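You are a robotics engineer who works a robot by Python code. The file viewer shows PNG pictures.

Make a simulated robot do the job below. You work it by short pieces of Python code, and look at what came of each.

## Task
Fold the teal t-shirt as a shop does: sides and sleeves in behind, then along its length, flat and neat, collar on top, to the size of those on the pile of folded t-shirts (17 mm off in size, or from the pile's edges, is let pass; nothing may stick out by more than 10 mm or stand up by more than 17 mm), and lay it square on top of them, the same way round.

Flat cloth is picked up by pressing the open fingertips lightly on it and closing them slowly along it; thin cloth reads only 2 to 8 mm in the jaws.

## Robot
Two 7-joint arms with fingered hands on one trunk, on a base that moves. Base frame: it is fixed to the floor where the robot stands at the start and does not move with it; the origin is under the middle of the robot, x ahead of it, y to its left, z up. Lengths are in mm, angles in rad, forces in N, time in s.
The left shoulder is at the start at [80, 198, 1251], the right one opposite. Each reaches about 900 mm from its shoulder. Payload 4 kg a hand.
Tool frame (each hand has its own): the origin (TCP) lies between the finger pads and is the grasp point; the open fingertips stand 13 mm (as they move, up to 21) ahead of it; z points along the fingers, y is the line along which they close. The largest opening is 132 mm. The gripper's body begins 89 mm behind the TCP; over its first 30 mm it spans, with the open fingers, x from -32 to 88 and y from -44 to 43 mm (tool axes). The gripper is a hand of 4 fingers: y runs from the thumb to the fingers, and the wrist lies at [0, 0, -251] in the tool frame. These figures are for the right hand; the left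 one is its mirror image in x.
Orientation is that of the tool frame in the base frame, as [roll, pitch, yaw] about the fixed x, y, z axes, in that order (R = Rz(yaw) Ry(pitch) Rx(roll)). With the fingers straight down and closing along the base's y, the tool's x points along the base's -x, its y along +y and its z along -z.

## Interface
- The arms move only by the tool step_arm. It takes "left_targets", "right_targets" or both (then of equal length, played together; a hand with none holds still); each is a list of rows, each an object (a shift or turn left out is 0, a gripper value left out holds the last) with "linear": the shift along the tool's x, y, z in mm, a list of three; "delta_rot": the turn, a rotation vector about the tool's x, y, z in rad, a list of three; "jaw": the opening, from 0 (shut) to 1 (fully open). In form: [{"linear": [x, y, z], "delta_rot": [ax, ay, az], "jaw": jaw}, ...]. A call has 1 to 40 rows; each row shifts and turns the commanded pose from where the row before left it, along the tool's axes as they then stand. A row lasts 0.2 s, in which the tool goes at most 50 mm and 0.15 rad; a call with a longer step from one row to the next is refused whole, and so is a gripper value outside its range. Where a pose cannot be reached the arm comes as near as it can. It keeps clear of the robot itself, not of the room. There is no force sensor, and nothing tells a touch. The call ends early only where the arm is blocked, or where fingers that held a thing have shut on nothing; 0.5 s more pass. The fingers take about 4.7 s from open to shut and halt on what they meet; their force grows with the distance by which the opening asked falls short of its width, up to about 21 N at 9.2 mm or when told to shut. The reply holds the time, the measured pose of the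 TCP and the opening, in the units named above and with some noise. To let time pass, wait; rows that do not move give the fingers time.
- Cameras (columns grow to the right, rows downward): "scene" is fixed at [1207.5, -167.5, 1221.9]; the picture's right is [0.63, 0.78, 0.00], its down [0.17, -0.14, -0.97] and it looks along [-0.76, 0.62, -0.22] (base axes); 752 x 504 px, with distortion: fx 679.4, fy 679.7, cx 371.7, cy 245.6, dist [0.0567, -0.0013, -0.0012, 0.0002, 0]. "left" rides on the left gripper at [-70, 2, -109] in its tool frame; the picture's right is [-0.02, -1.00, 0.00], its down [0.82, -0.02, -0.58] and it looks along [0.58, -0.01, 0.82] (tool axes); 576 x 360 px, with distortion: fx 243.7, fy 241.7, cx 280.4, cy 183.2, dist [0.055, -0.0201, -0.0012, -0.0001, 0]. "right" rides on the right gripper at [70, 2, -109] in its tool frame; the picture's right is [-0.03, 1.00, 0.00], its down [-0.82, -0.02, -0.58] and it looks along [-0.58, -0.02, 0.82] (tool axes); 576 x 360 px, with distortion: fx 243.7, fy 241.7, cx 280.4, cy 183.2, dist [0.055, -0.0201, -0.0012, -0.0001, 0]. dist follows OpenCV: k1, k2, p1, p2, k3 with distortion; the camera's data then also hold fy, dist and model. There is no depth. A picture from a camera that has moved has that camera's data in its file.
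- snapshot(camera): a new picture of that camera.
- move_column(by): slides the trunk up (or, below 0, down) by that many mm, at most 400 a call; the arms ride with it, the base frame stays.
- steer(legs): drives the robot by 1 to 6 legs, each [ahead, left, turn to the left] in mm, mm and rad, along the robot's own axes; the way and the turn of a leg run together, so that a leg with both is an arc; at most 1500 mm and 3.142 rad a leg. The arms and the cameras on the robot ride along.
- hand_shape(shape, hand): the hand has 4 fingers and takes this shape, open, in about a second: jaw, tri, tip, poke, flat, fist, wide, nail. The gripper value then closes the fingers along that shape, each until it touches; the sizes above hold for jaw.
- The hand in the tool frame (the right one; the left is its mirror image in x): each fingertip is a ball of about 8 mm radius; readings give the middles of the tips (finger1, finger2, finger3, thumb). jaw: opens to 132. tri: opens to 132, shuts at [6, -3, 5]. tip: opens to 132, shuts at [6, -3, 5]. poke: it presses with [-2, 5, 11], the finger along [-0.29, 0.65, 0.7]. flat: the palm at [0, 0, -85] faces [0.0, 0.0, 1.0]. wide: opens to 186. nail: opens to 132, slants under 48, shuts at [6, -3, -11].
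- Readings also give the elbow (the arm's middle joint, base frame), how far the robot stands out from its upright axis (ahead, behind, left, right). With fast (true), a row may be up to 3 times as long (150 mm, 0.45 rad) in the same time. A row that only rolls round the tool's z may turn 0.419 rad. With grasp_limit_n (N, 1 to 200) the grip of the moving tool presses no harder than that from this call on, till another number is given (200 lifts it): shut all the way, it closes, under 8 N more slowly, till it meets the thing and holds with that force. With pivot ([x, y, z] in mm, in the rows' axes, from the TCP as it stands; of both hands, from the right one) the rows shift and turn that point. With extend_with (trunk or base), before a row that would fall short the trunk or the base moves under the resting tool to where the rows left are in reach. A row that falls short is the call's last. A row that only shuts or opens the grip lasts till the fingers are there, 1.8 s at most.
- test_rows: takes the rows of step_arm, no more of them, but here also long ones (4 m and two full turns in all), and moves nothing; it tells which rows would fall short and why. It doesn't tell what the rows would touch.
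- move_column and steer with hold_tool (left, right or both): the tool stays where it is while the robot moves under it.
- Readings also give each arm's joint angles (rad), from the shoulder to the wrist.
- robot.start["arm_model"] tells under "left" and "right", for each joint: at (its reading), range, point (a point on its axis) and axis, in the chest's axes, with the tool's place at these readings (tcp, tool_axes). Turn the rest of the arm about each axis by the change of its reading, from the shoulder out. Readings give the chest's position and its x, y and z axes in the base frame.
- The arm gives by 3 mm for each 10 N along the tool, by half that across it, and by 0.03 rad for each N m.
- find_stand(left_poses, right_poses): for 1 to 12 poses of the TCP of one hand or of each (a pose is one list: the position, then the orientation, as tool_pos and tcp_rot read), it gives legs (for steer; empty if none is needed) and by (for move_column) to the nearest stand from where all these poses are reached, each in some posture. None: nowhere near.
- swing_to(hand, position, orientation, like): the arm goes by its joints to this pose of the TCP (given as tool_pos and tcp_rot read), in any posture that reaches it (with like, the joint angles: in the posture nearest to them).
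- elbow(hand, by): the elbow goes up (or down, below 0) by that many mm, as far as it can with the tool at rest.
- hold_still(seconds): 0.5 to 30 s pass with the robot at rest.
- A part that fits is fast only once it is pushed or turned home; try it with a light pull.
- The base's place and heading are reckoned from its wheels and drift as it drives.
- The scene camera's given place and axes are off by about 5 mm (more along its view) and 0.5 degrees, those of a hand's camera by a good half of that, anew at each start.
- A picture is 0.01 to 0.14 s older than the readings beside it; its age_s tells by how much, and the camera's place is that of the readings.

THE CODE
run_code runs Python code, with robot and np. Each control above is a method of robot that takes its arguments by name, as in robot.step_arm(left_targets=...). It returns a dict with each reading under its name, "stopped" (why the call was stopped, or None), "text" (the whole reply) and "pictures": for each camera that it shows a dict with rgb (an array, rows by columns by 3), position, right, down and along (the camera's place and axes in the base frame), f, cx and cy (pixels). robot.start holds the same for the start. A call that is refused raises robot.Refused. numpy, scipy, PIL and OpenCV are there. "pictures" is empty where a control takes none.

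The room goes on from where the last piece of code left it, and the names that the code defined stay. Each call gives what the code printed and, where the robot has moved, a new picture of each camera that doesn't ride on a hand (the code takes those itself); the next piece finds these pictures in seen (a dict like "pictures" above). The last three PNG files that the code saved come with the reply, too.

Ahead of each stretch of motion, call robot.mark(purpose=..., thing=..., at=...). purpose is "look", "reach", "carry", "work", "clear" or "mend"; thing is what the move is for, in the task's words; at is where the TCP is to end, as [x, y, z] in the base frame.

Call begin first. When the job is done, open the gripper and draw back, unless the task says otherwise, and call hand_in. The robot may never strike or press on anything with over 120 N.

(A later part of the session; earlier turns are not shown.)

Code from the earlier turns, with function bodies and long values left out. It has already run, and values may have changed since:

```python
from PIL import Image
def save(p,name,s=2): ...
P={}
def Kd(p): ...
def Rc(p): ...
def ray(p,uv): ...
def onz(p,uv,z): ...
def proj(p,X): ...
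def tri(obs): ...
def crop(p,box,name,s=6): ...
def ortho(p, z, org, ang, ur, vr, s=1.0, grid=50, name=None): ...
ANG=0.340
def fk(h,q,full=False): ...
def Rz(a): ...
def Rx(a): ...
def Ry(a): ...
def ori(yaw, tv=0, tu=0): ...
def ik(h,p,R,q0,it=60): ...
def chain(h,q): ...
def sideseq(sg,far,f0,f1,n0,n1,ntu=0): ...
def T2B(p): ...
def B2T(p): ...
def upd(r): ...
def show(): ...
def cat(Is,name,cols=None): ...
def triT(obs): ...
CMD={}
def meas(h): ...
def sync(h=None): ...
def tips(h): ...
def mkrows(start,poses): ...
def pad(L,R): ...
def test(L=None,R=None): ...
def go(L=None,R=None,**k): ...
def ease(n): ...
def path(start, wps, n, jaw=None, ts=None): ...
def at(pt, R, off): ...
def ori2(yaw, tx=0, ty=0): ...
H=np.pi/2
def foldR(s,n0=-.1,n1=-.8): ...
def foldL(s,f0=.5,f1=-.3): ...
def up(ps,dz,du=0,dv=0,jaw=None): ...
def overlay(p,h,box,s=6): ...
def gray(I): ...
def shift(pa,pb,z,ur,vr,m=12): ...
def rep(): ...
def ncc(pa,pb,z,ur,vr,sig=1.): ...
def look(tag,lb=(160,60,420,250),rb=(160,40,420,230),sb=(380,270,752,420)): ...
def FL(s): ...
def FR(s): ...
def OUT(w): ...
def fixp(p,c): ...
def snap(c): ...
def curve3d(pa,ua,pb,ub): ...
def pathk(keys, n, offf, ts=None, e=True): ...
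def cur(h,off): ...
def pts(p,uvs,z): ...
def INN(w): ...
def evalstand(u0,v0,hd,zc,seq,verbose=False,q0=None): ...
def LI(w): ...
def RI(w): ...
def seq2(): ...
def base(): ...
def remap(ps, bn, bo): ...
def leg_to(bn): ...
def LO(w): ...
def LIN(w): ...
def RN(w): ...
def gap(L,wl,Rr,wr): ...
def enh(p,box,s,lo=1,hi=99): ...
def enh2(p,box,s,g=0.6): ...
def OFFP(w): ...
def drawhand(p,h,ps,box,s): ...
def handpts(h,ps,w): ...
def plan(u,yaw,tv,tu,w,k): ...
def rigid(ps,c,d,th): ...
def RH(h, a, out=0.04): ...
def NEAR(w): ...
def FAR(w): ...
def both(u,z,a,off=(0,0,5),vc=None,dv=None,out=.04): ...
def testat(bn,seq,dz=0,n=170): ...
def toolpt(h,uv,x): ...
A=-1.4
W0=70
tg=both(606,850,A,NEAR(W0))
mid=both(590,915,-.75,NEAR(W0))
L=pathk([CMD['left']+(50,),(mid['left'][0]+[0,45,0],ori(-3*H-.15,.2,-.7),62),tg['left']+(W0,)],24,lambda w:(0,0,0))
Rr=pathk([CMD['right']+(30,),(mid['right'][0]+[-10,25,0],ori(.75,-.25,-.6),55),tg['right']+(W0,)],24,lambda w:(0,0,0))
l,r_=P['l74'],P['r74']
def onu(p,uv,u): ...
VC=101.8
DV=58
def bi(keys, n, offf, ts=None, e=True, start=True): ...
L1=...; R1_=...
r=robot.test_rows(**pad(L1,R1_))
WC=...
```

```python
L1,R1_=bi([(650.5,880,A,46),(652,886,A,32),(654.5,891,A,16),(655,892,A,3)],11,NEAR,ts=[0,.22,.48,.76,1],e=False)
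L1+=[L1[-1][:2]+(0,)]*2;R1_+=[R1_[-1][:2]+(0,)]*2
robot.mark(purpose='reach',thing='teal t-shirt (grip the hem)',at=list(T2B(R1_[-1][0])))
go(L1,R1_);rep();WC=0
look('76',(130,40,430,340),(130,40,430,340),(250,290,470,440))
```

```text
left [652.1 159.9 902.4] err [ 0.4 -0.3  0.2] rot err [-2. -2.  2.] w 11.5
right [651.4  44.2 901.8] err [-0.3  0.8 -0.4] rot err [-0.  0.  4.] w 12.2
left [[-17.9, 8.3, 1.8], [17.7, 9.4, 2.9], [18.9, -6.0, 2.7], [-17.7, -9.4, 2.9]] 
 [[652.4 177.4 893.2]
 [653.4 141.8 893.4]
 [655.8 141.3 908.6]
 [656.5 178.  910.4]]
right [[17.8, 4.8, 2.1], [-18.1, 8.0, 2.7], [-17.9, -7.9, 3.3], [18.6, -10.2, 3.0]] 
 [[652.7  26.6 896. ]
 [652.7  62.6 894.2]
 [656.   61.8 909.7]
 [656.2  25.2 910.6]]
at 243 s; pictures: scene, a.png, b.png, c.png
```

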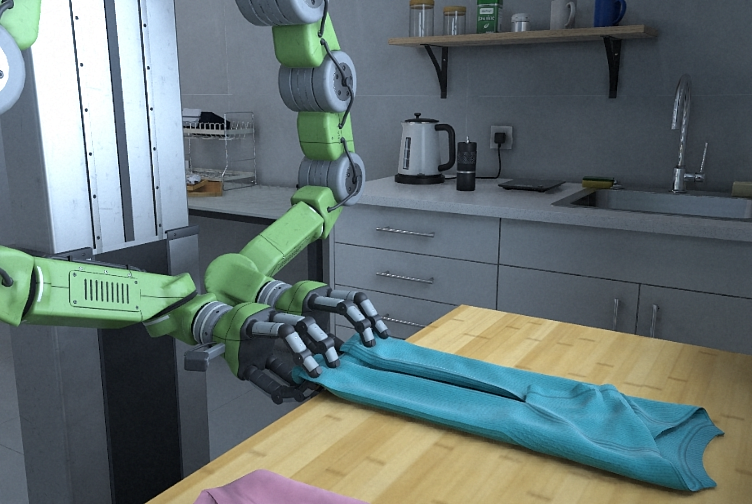

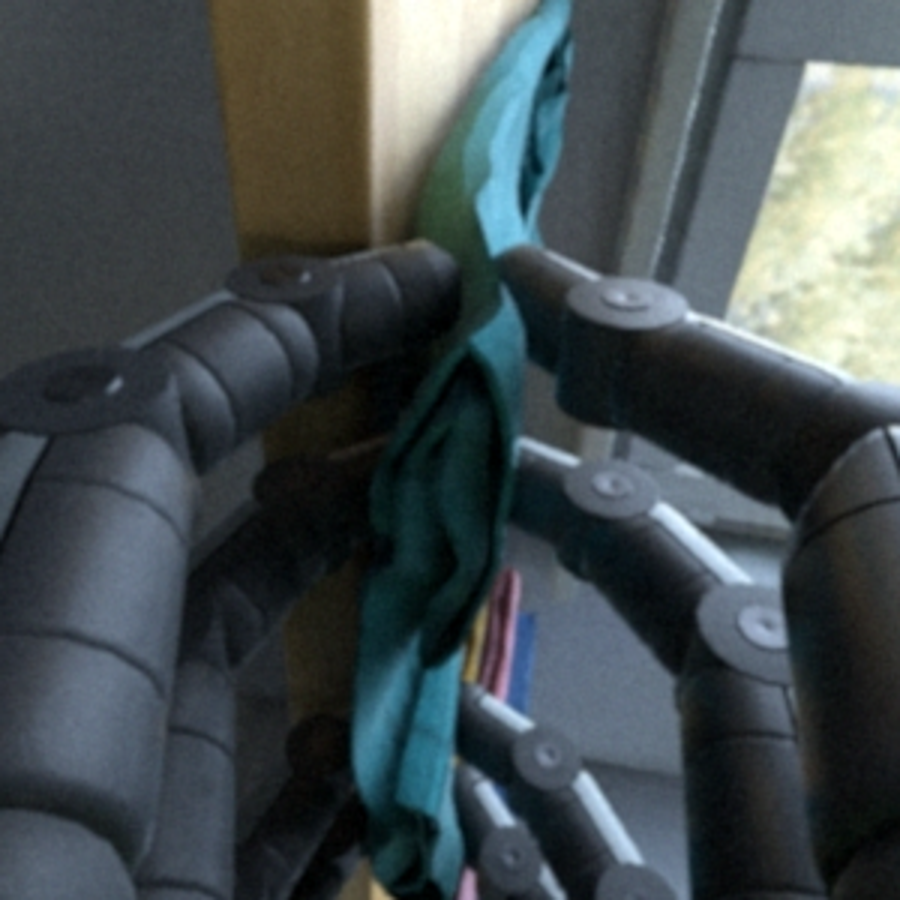

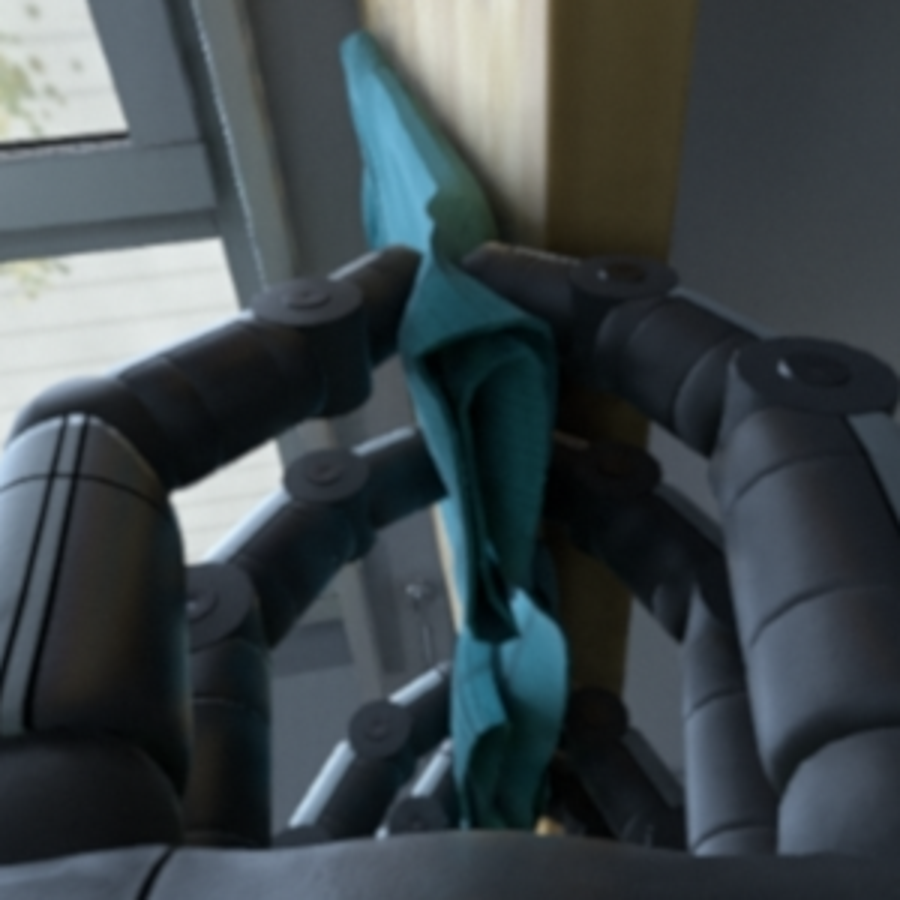

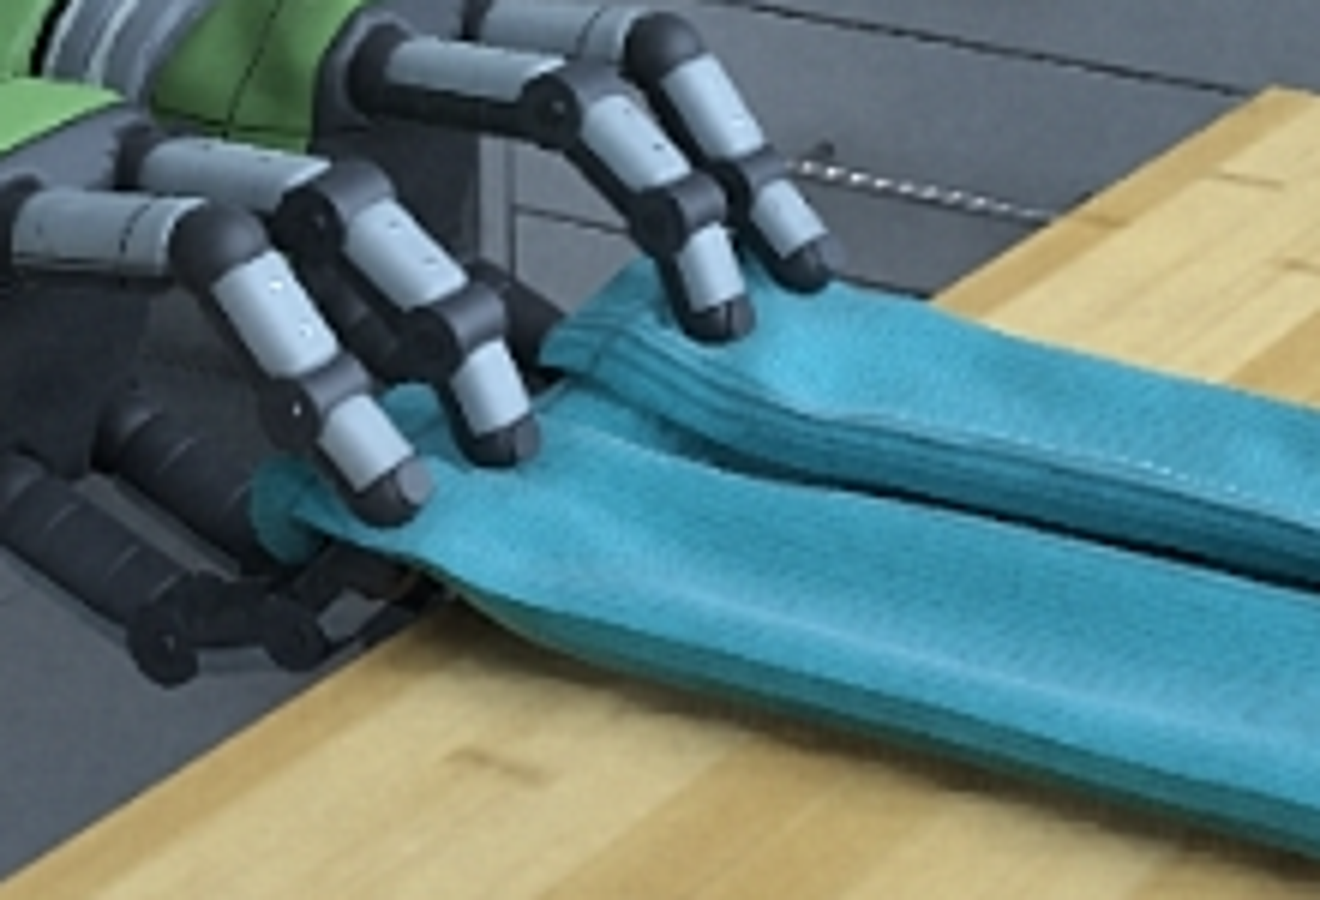

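```python
G=lambda w:(0,0,3)
def bi2(keys,n,ts=None,e=True,offf=G,w0=0):
    out={}
    for h,s in(('left',1),('right',-1)):
        K=[(cur(h,offf(w0)),CMD[h][1],w0)]+[((k[0],VC+s*DV+(k[4] if len(k)>4 else 0),k[1]),RH(h,k[2]),k[3]) for k in keys]
        out[h]=pathk(K,n,offf,ts,e)
    return out['left'],out['right']
def nj(X):return[x[:2]+(None,) for x in X]
L1,R1_=bi2([(610,915,-1.25,0),(555,948,-.98,0),(515,990,-.7,0)],18,ts=[0,.3,.66,1])
r=robot.test_rows(**pad(nj(L1),nj(R1_)));print(r['text'][:100])
if r['text'].startswith('every'):
    robot.mark(purpose='work',thing='teal t-shirt (fold along its length)',at=list(T2B(R1_[-1][0])))
    go(nj(L1),nj(R1_));rep()
    look('77',(0,0,576,360),(0,0,576,360),(170,250,640,480))
    cat([Image.open('a.png'),Image.open('b.png')],'b.png',1)
    ortho(P['s77'],888,(0,0),ANG,(640,960),(-20,240),3,20,'a.png')
```

```text
left hand would fall short: row 10, 11, 13 (row 10: joint 1 at its end (1 is at the shoulder); short
at 243 s; pictures: scene
```

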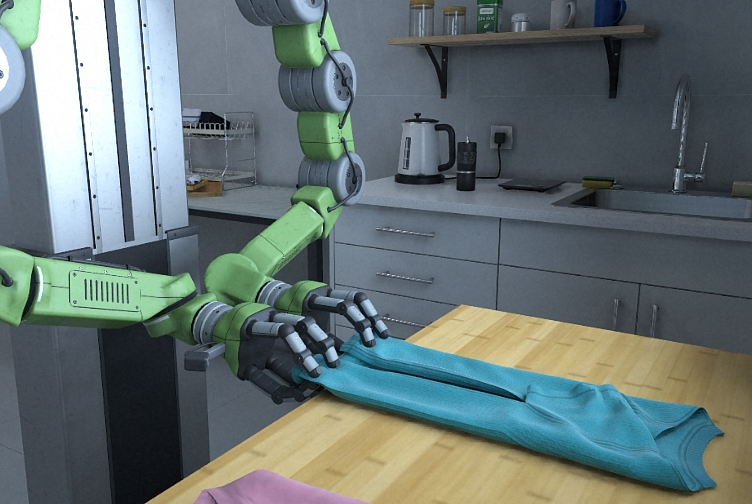

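```python
def tst(L,R,n=140):
    r=robot.test_rows(**pad(L,R));t=r['text'];print(' | '.join(x[:n] for x in t.split('\n') if 'fingertips' not in x));return t.startswith('every')
L1,R1_=bi2([(618,915,-1.1,0),(562,948,-.72,0),(515,990,-.45,0)],18,ts=[0,.3,.66,1])
rest=[both(*k) for k in((545,1045,-.42),(622,1072,-.33),(700,1048,-.1),(760,995,.22),(794,925,.55),(838,925,.55))]
tst(nj(L1)+[s['left']+(None,) for s in rest],nj(R1_)+[s['right']+(None,) for s in rest])
```

```text
every row is in reach
at 243 s; pictures: scene
```

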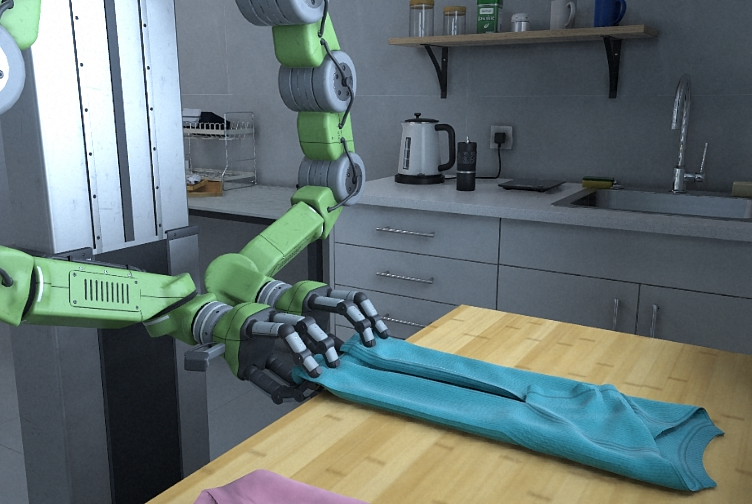

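```python
robot.mark(purpose='work',thing='teal t-shirt (fold along its length)',at=list(T2B(R1_[-1][0])))
go(nj(L1),nj(R1_));rep()
look('77',(0,0,576,360),(0,0,576,360),(170,250,640,480))
cat([Image.open('a.png'),Image.open('b.png')],'b.png',1)
ortho(P['s77'],888,(0,0),ANG,(640,960),(-20,240),3,20,'a.png')
```

```text
left [513.2 159.5 993.2] err [-0.5 -0.4  0.5] rot err [2. 1. 1.] w 10.0
right [513.6  44.  993.2] err [-0.1  0.3  0.5] rot err [2. 1. 2.] w 11.5
left [[-18.5, 8.3, 3.7], [17.4, 10.0, 3.8], [17.6, -7.6, 2.3], [-17.6, -8.4, 2.8]] 
 [[507.3 177.7 985.6]
 [505.8 141.8 986.1]
 [521.  142.  995.1]
 [521.9 177.1 993.7]]
right [[17.8, 4.7, 3.1], [-18.1, 8.0, 2.7], [-18.2, -7.3, 2.9], [19.3, -10.2, 3.0]] 
 [[510.7  26.4 987.6]
 [507.5  62.3 988.1]
 [521.4  62.1 994.5]
 [524.1  24.6 994.1]]
at 248 s; pictures: scene, c.png, b.png, a.png
```

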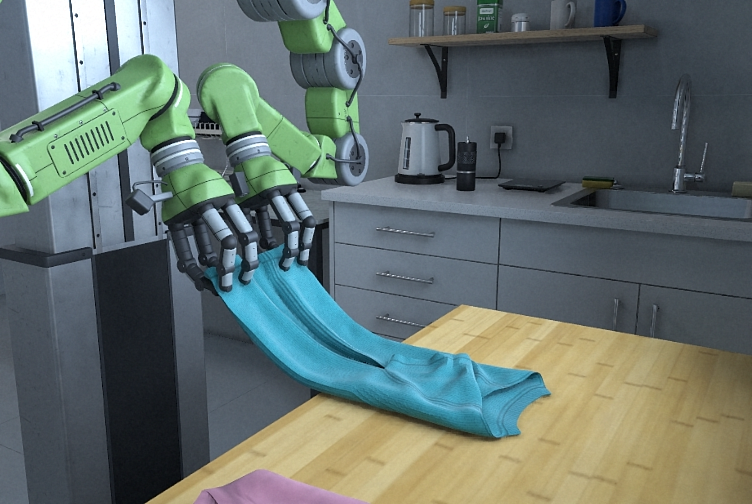

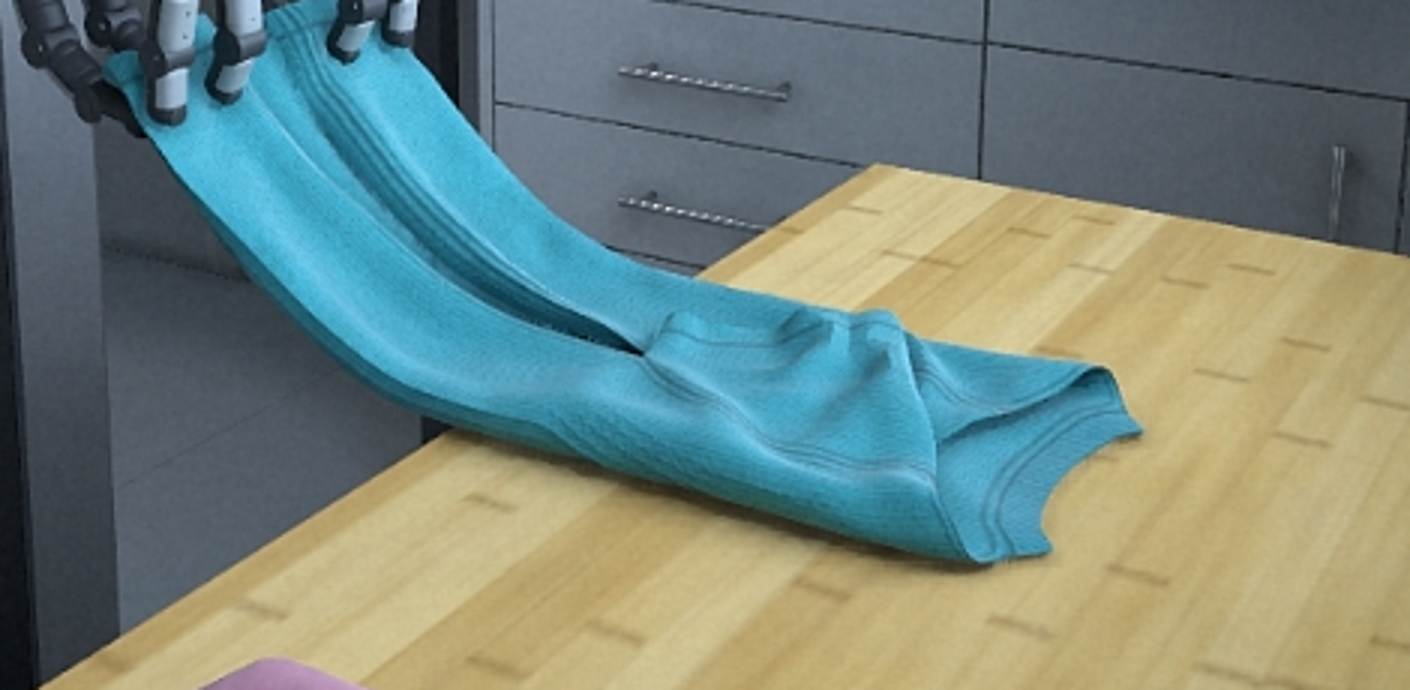

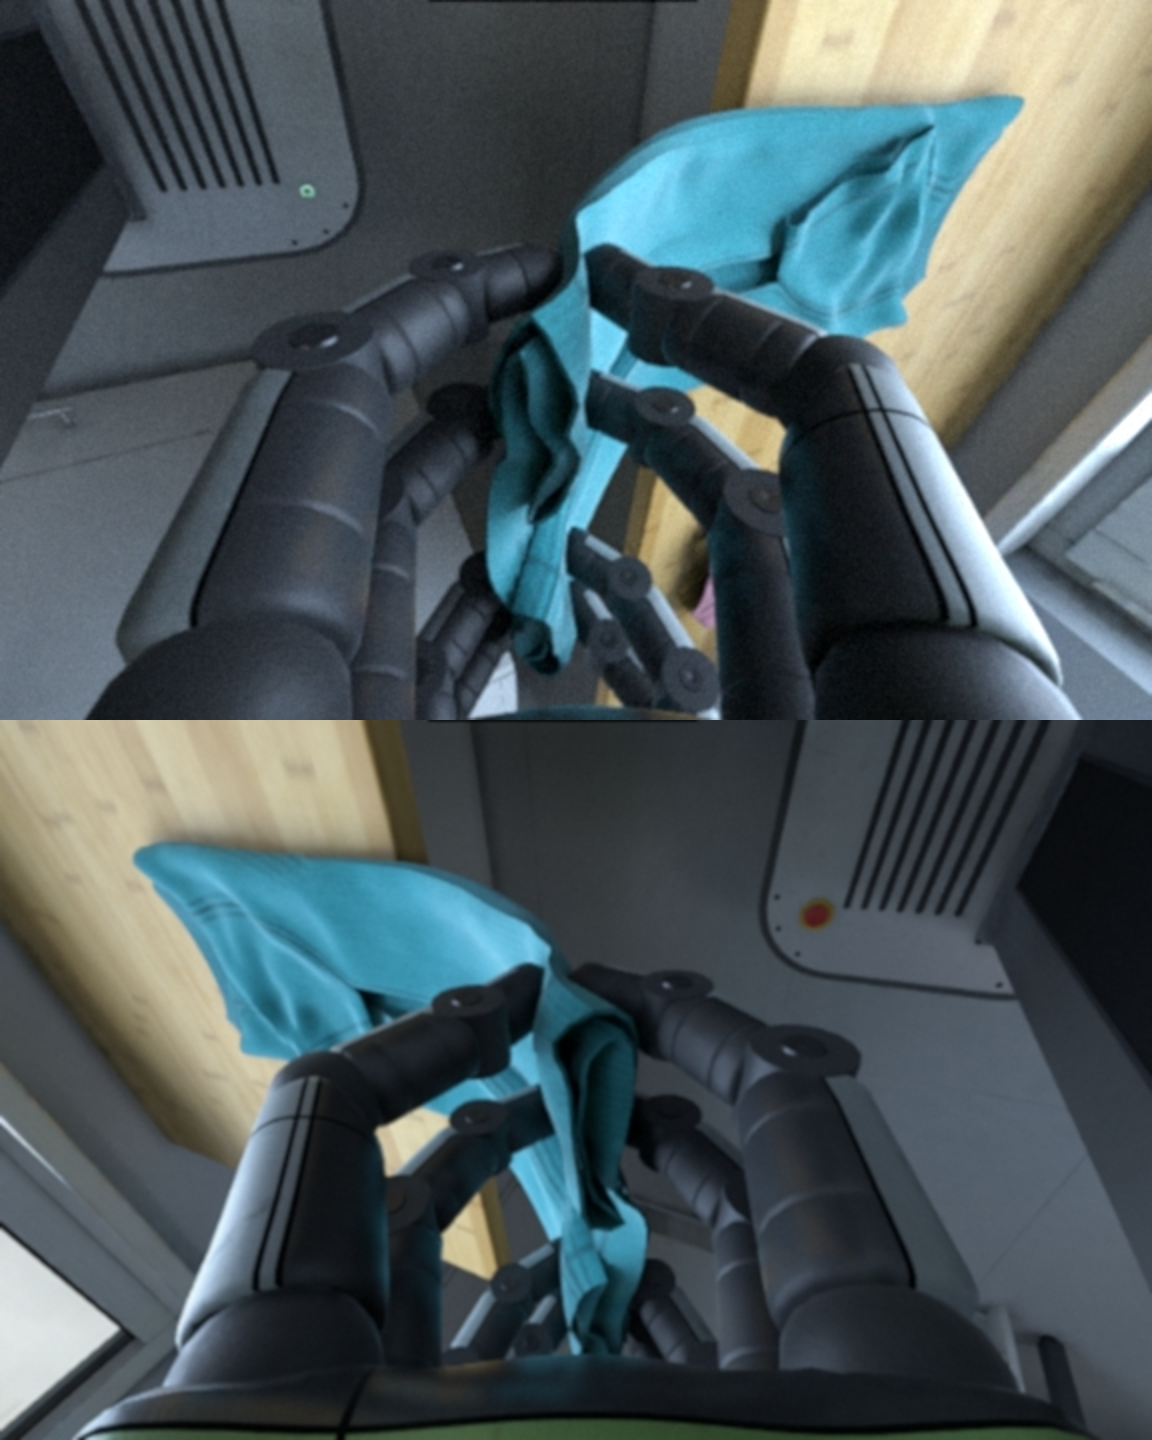

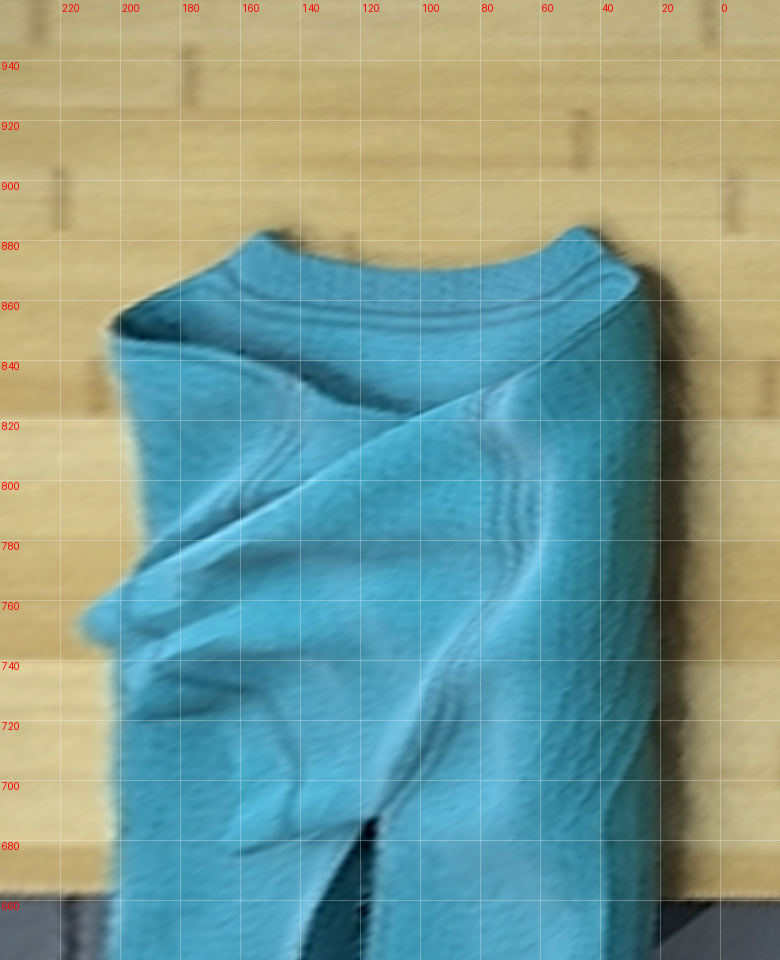

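```python
L1,R1_=bi2([(478,994,-.3,0)],6)
keep=dict(CMD);CMD['left']=L1[-1][:2];CMD['right']=R1_[-1][:2]
L2,R2_=bi2([(510,1030,-.35,0),(560,1060,-.38,0),(622,1072,-.33,0)],14,ts=[0,.3,.62,1])
CMD.update(keep)
if tst(nj(L1+L2),nj(R1_+R2_)):
    robot.mark(purpose='work',thing='teal t-shirt (fold along its length)',at=list(T2B(R2_[-1][0])))
    go(nj(L1+L2),nj(R1_+R2_));rep()
    look('78',(0,0,576,360),(0,0,576,360),(170,190,640,480))
    cat([Image.open('a.png'),Image.open('b.png')],'b.png',1)
    ortho(P['s78'],888,(0,0),ANG,(640,960),(-20,240),3,20,'a.png')
```

```text
every row is in reach
left [ 621.1  159.6 1075.4] err [ 0.1 -0.3  0.6] rot err [ 2.  1. -1.] w 9.6
right [ 621.5   43.9 1074.7] err [ 0.5  0.3 -0.1] rot err [4. 2. 9.] w 11.5
left [[-18.5, 8.3, 3.7], [17.4, 10.0, 3.8], [18.4, -5.9, 2.7], [-17.6, -8.4, 2.8]] 
 [[ 614.4  177.9 1068.5]
 [ 612.8  142.  1069.2]
 [ 627.5  141.2 1075.4]
 [ 630.   177.2 1074.8]]
right [[17.5, 5.7, 3.6], [-18.1, 8.8, 3.3], [-18.2, -7.3, 2.9], [19.3, -10.2, 3.0]] 
 [[ 617.4   26.7 1068.7]
 [ 614.1   62.2 1069.5]
 [ 629.2   62.2 1075.1]
 [ 632.3   24.7 1074.3]]
at 253 s; pictures: scene, c.png, b.png, a.png
```

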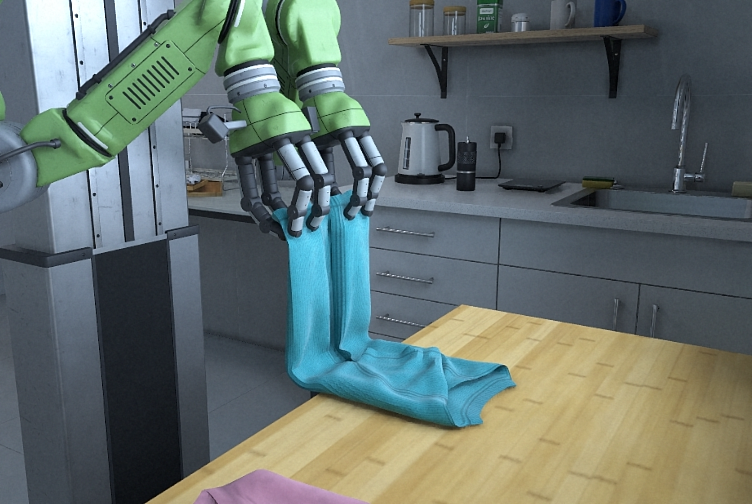

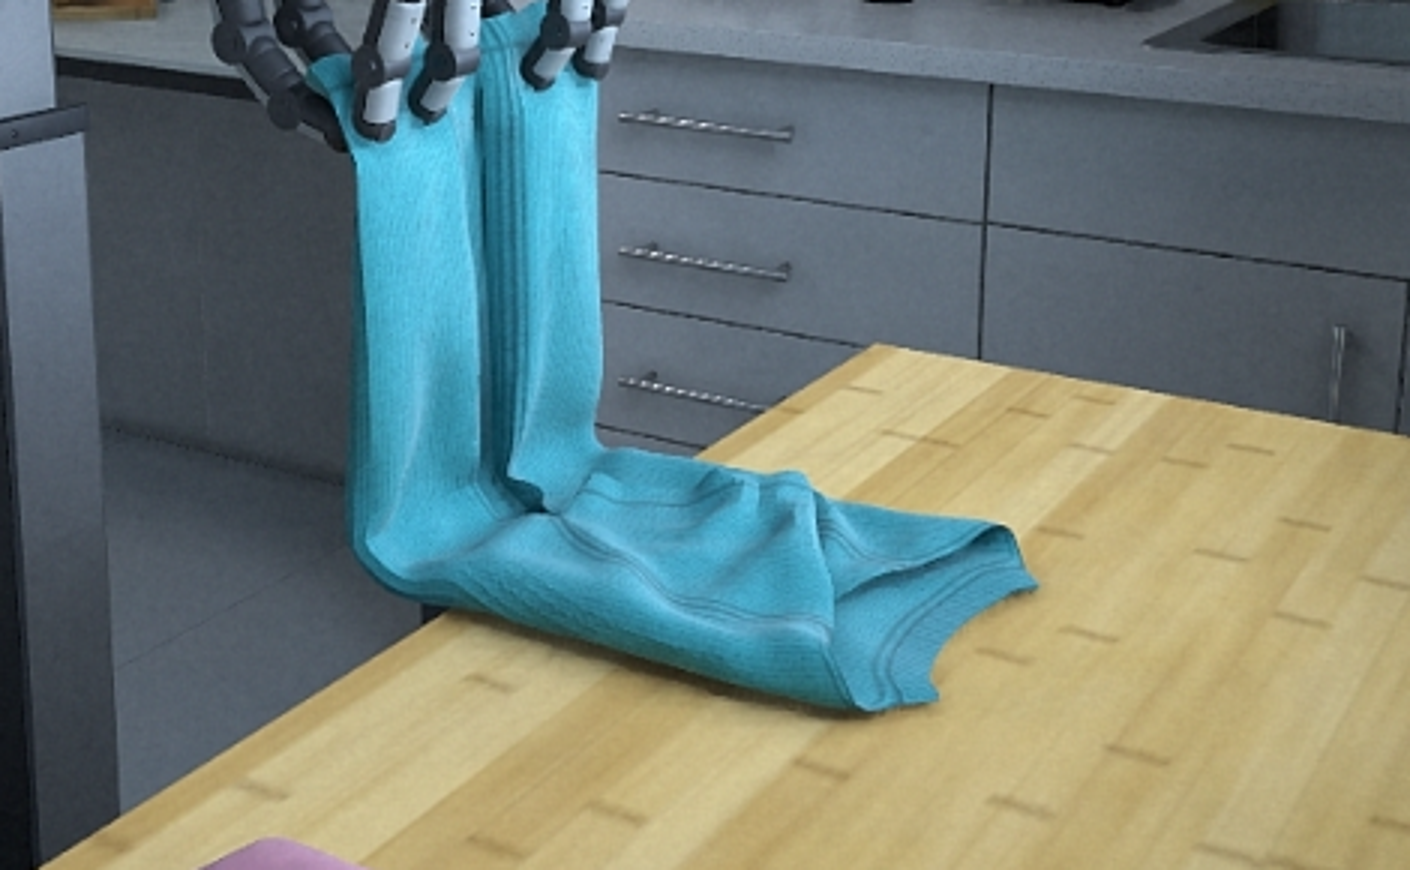

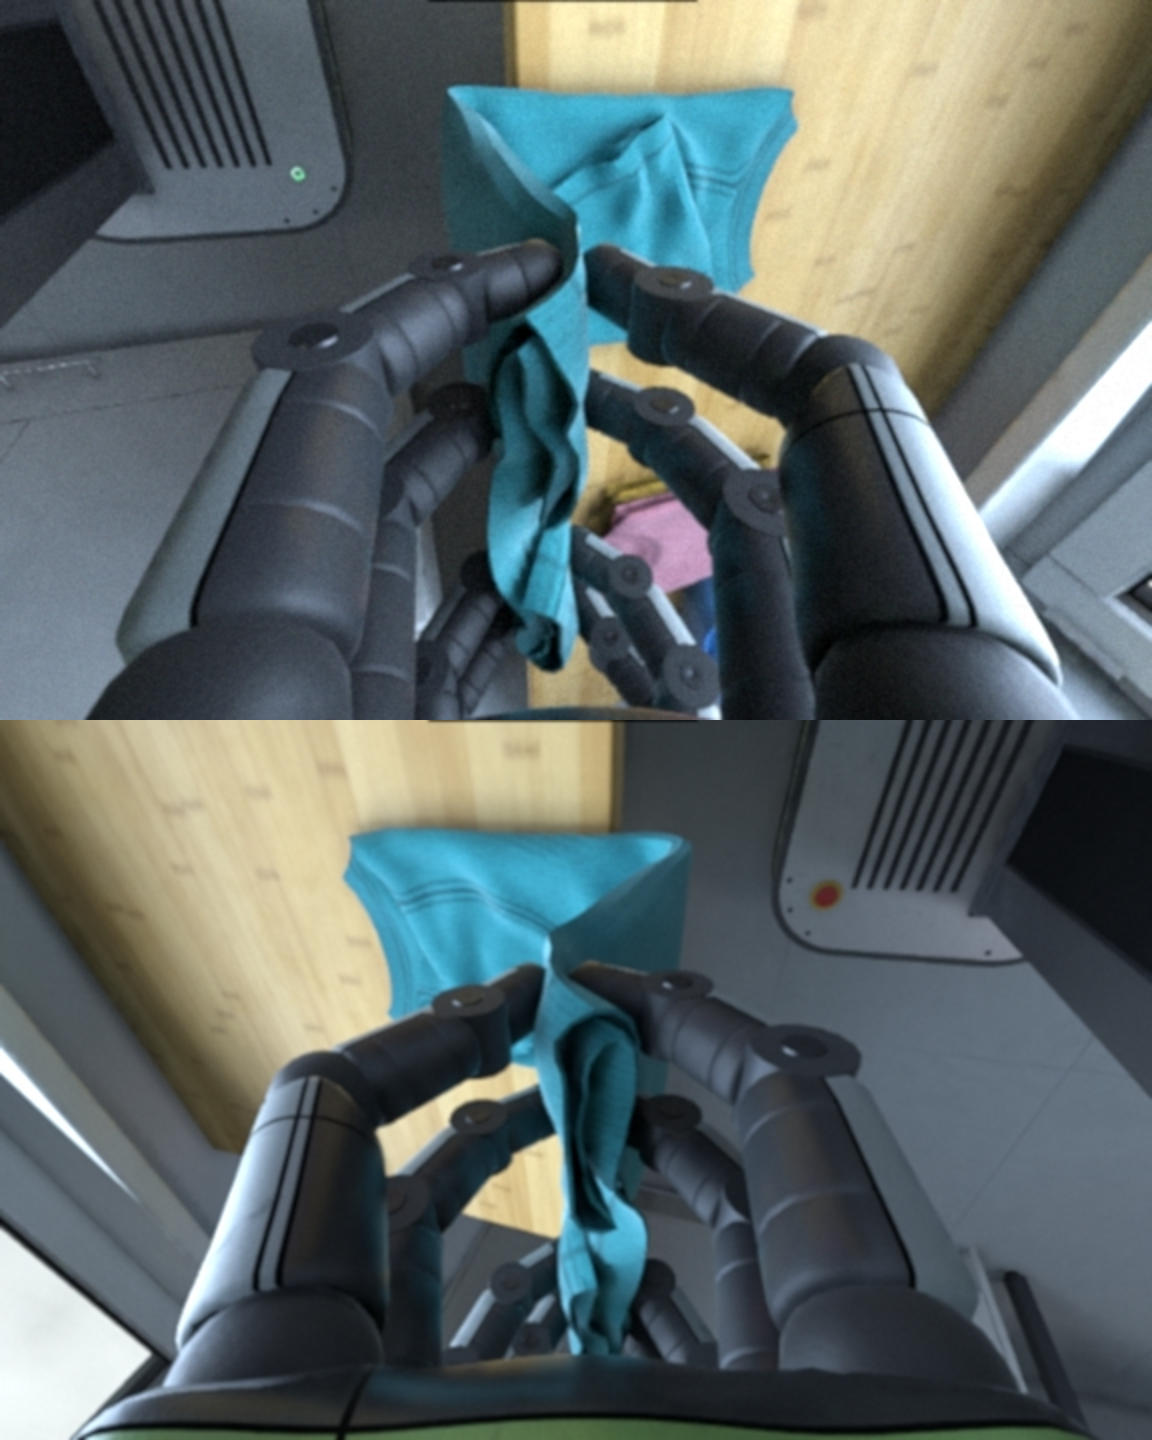

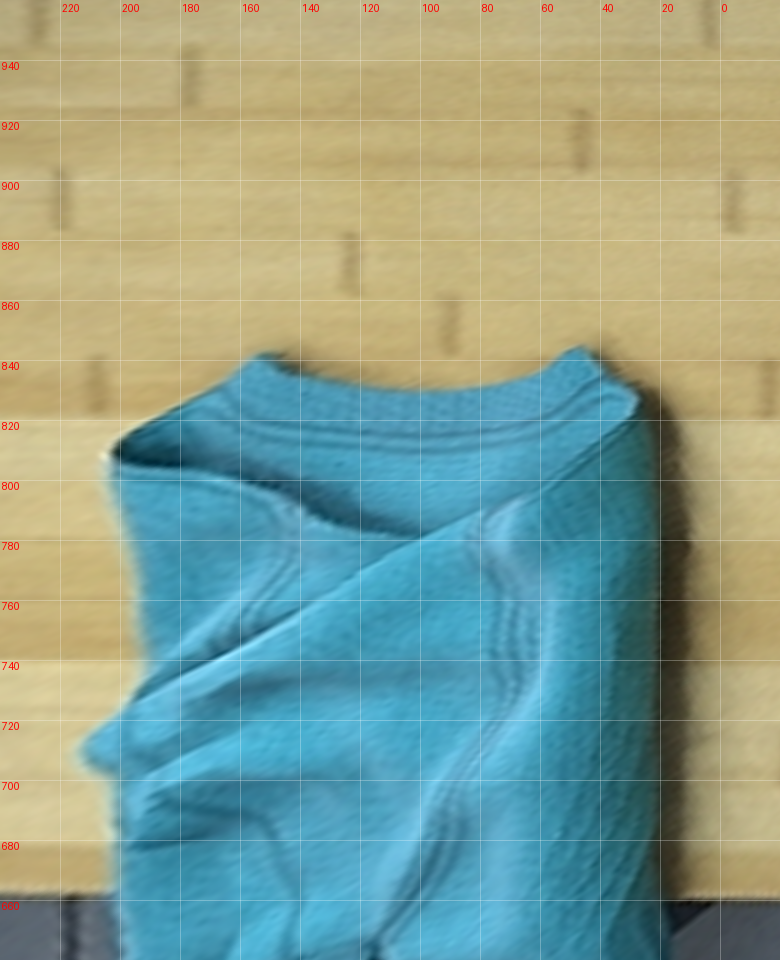

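```python
l,r_,s=P['l78'],P['r78'],P['s78']
print('right tip',triT([(l,(377,138.5)),(r_,(172,79))]),pts(s,[(483,422.5)],888))
print('left tip',pts(l,[(398.5,63.5)],888),pts(s,[(516.5,386)],888),triT([(l,(398.5,63.5)),(s,(516.5,386))]))
print('left shoulder',triT([(l,(396,45.5)),(s,(505,365))]),'right shoulder',triT([(r_,(176,58.5)),(s,(459,427))]))
I1=ortho(l,893,(0,0),ANG,(600,880),(-20,240),3,20);I2=ortho(r_,895,(0,0),ANG,(600,880),(-20,240),3,20)
cat([I1,I2],'a.png',2)
```

```text
right tip (array([845.2,  59.4, 891. ]), [3.0, 3.0]) [[845.1  48.2]]
left tip [[847.9 166.2]] [[844.  151.1]] (array([844. , 163.9, 885.8]), [5.0, 5.0])
left shoulder (array([820.6, 186.9, 898.4]), [4.8, 4.8]) right shoulder (array([827.1,  32.7, 886.4]), [2.2, 2.2])
at 253 s; pictures: a.png
```

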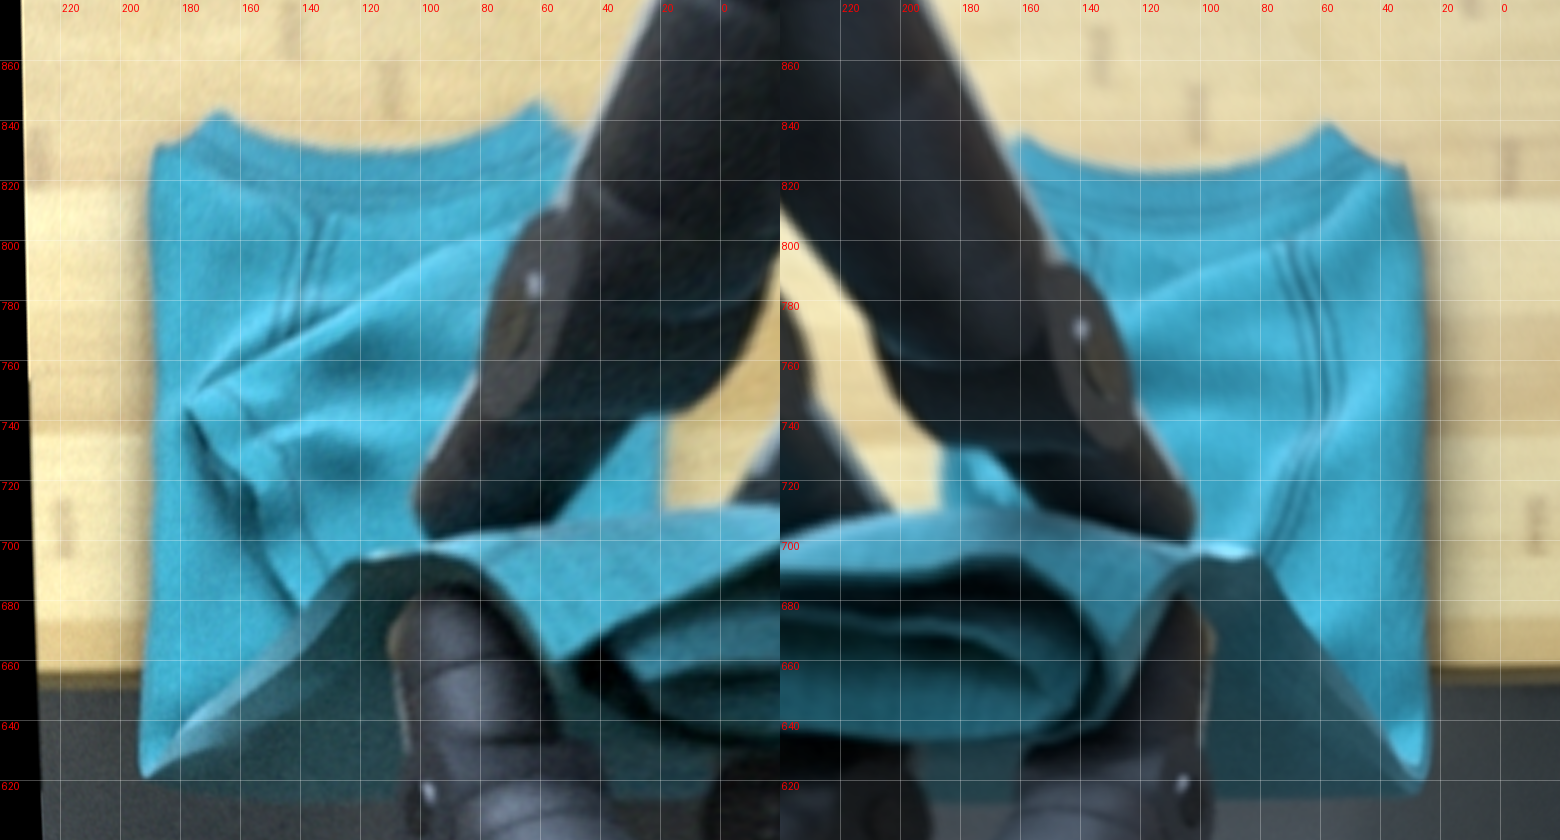

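```python
print(toolpt('left',(265,159),29),toolpt('right',(290,150),30))
L1,R1_=bi2([(690,1056,-.14,0,2),(748,1008,.15,0,4),(780,962,.42,0,5),(790,936,.55,0,5)],18,ts=[0,.3,.6,.83,1])
if tst(nj(L1),nj(R1_)):
    robot.mark(purpose='work',thing='teal t-shirt (fold along its length)',at=list(T2B(R1_[-1][0])))
    go(nj(L1),nj(R1_));rep()
    look('79',(0,0,576,360),(0,0,576,360),(250,290,550,460))
```

```text
[-29.0, 6.1, -36.9] [30.0, 4.3, -32.2]
every row is in reach
left [791.7 164.7 939. ] err [ 0.1 -0.2  0.4] rot err [ 0. -3.  2.] w 9.6
right [792.3  50.3 937.5] err [ 0.8  1.6 -1.1] rot err [2. 4. 4.] w 10.4
left [[-17.9, 9.2, 3.8], [17.4, 10.0, 3.8], [18.4, -5.9, 2.7], [-17.6, -8.4, 2.8]] 
 [[781.8 182.7 939.8]
 [781.2 147.4 941.6]
 [795.3 146.1 934.4]
 [797.3 182.  931.5]]
right [[17.5, 5.7, 3.6], [-18.9, 8.9, 4.1], [-18.1, -6.0, 3.3], [19.3, -9.8, 2.9]] 
 [[785.7  32.8 936.7]
 [782.5  69.1 939.5]
 [795.6  68.7 932.3]
 [799.2  31.4 929.1]]
at 260 s; pictures: scene, a.png, b.png, c.png
```

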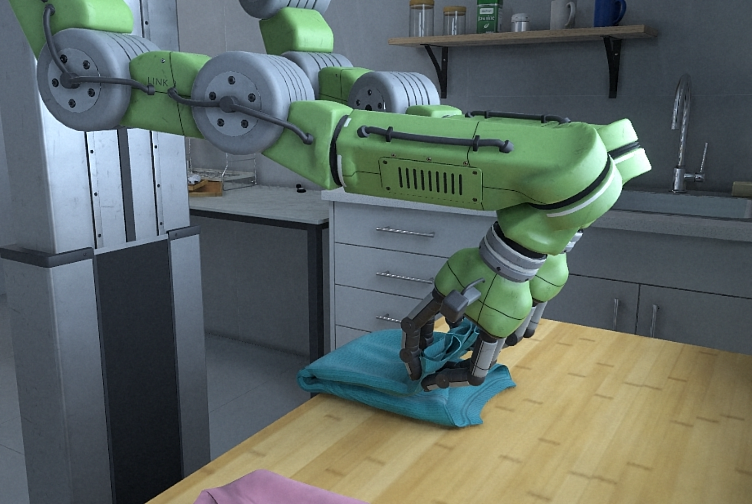

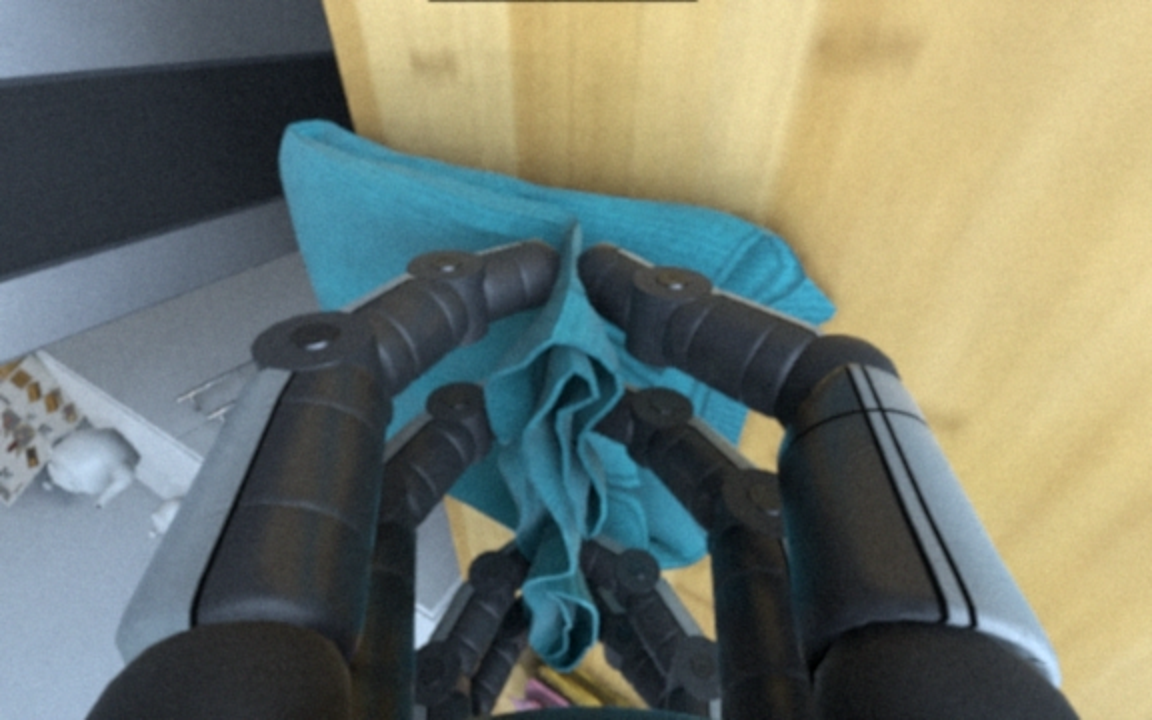

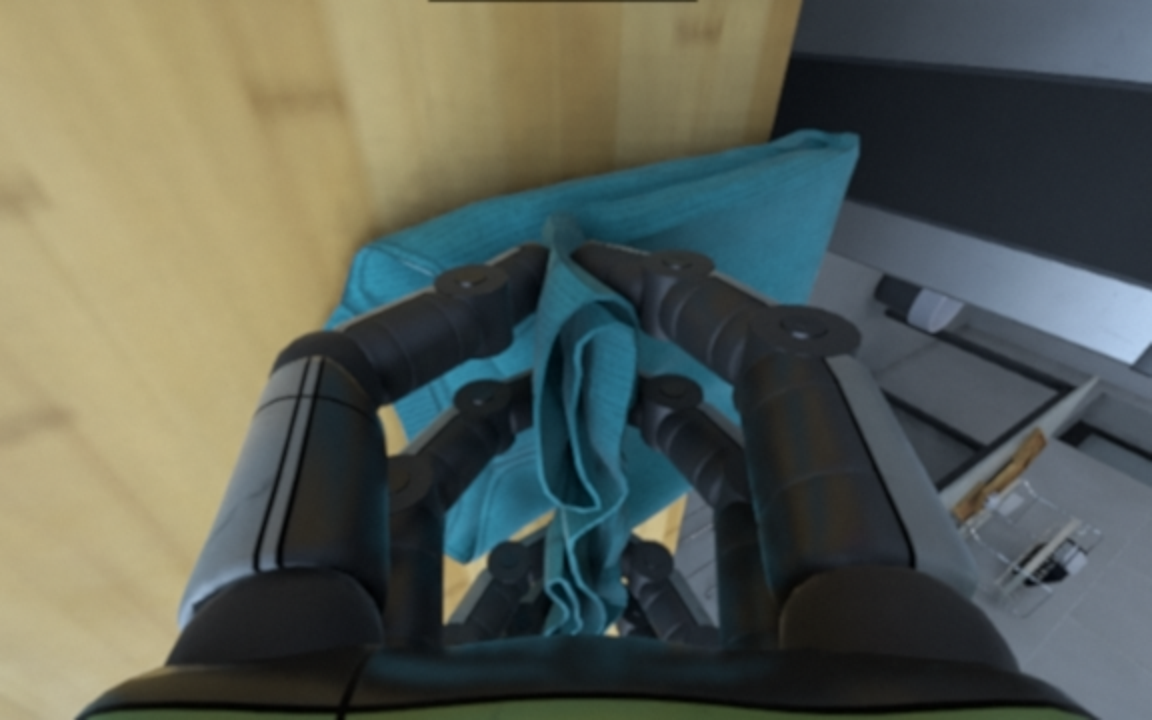

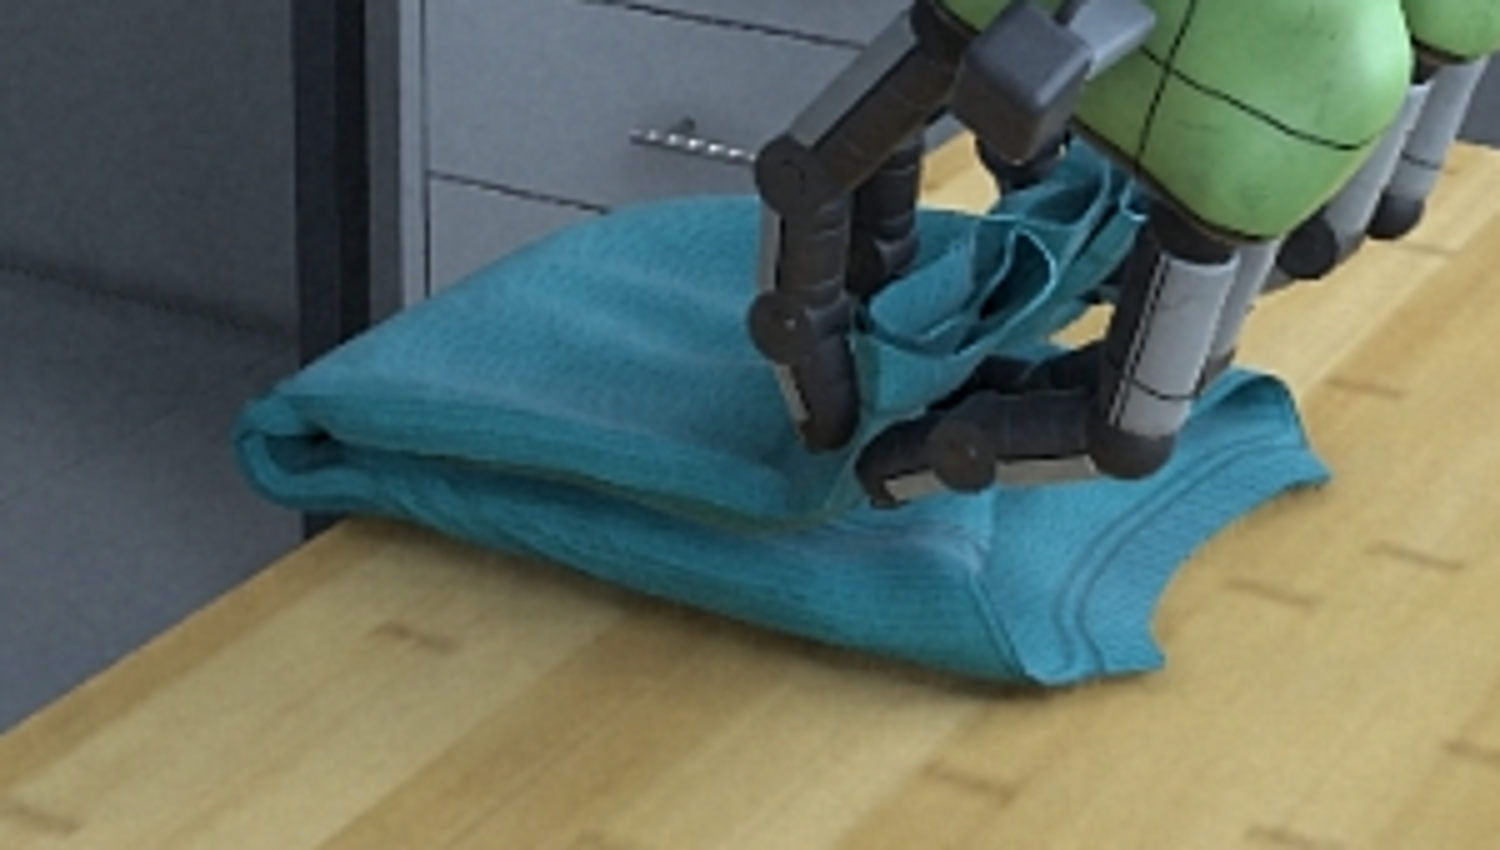

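```python
print(pts(P['s79'],[(297,378)],893))
VC=106.8
def bi3(keys,n,offf,w0,ts=None,e=True):return bi2(keys,n,ts,e,offf,w0)
La,Ra=bi3([(793,918,.58,0)],4,FAR,0)
keep=dict(CMD);CMD['left']=La[-1][:2];CMD['right']=Ra[-1][:2]
Lb,Rb_=bi3([(793,918,.58,30)],6,FAR,0,e=False)
CMD['left']=Lb[-1][:2];CMD['right']=Rb_[-1][:2]
Lc,Rc=bi3([(815,917,.56,36),(842,917,.52,40),(852,935,.42,40)],12,FAR,30,ts=[0,.35,.75,1])
CMD.update(keep)
L1=nj(La)+Lb+Lc;R1_=nj(Ra)+Rb_+Rc
if tst(L1,R1_):
    robot.mark(purpose='clear',thing='teal t-shirt (let the hem go)',at=list(T2B(R1_[-1][0])))
    go(L1,R1_);rep()
    look('80',(0,0,576,360),(0,0,576,360),(250,290,550,460))
```

```text
[[621.4  27.4]]
every row is in reach
left [828.8 165.3 950.8] err [ 0.3 -0.2 -0.2] rot err [-4.  1.  2.] w 38.1
right [828.7  49.9 949.9] err [ 0.2  1.7 -1.1] rot err [-2.  5.  9.] w 38.5
left [[-17.2, 27.9, 4.7], [17.5, 27.1, 5.8], [17.6, -27.8, 5.7], [-18.3, -28.4, 4.9]] 
 [[801.3 182.7 957.1]
 [801.7 148.  957.3]
 [851.8 147.  935. ]
 [852.7 182.9 933.9]]
right [[18.1, 28.0, 4.8], [-18.3, 27.1, 6.6], [-18.0, -28.0, 5.7], [18.5, -28.1, 5.4]] 
 [[801.4  31.3 956.4]
 [801.1  67.8 955.7]
 [851.7  68.7 933.9]
 [852.2  32.2 932.7]]
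at 267 s; pictures: scene, a.png, b.png, c.png
```

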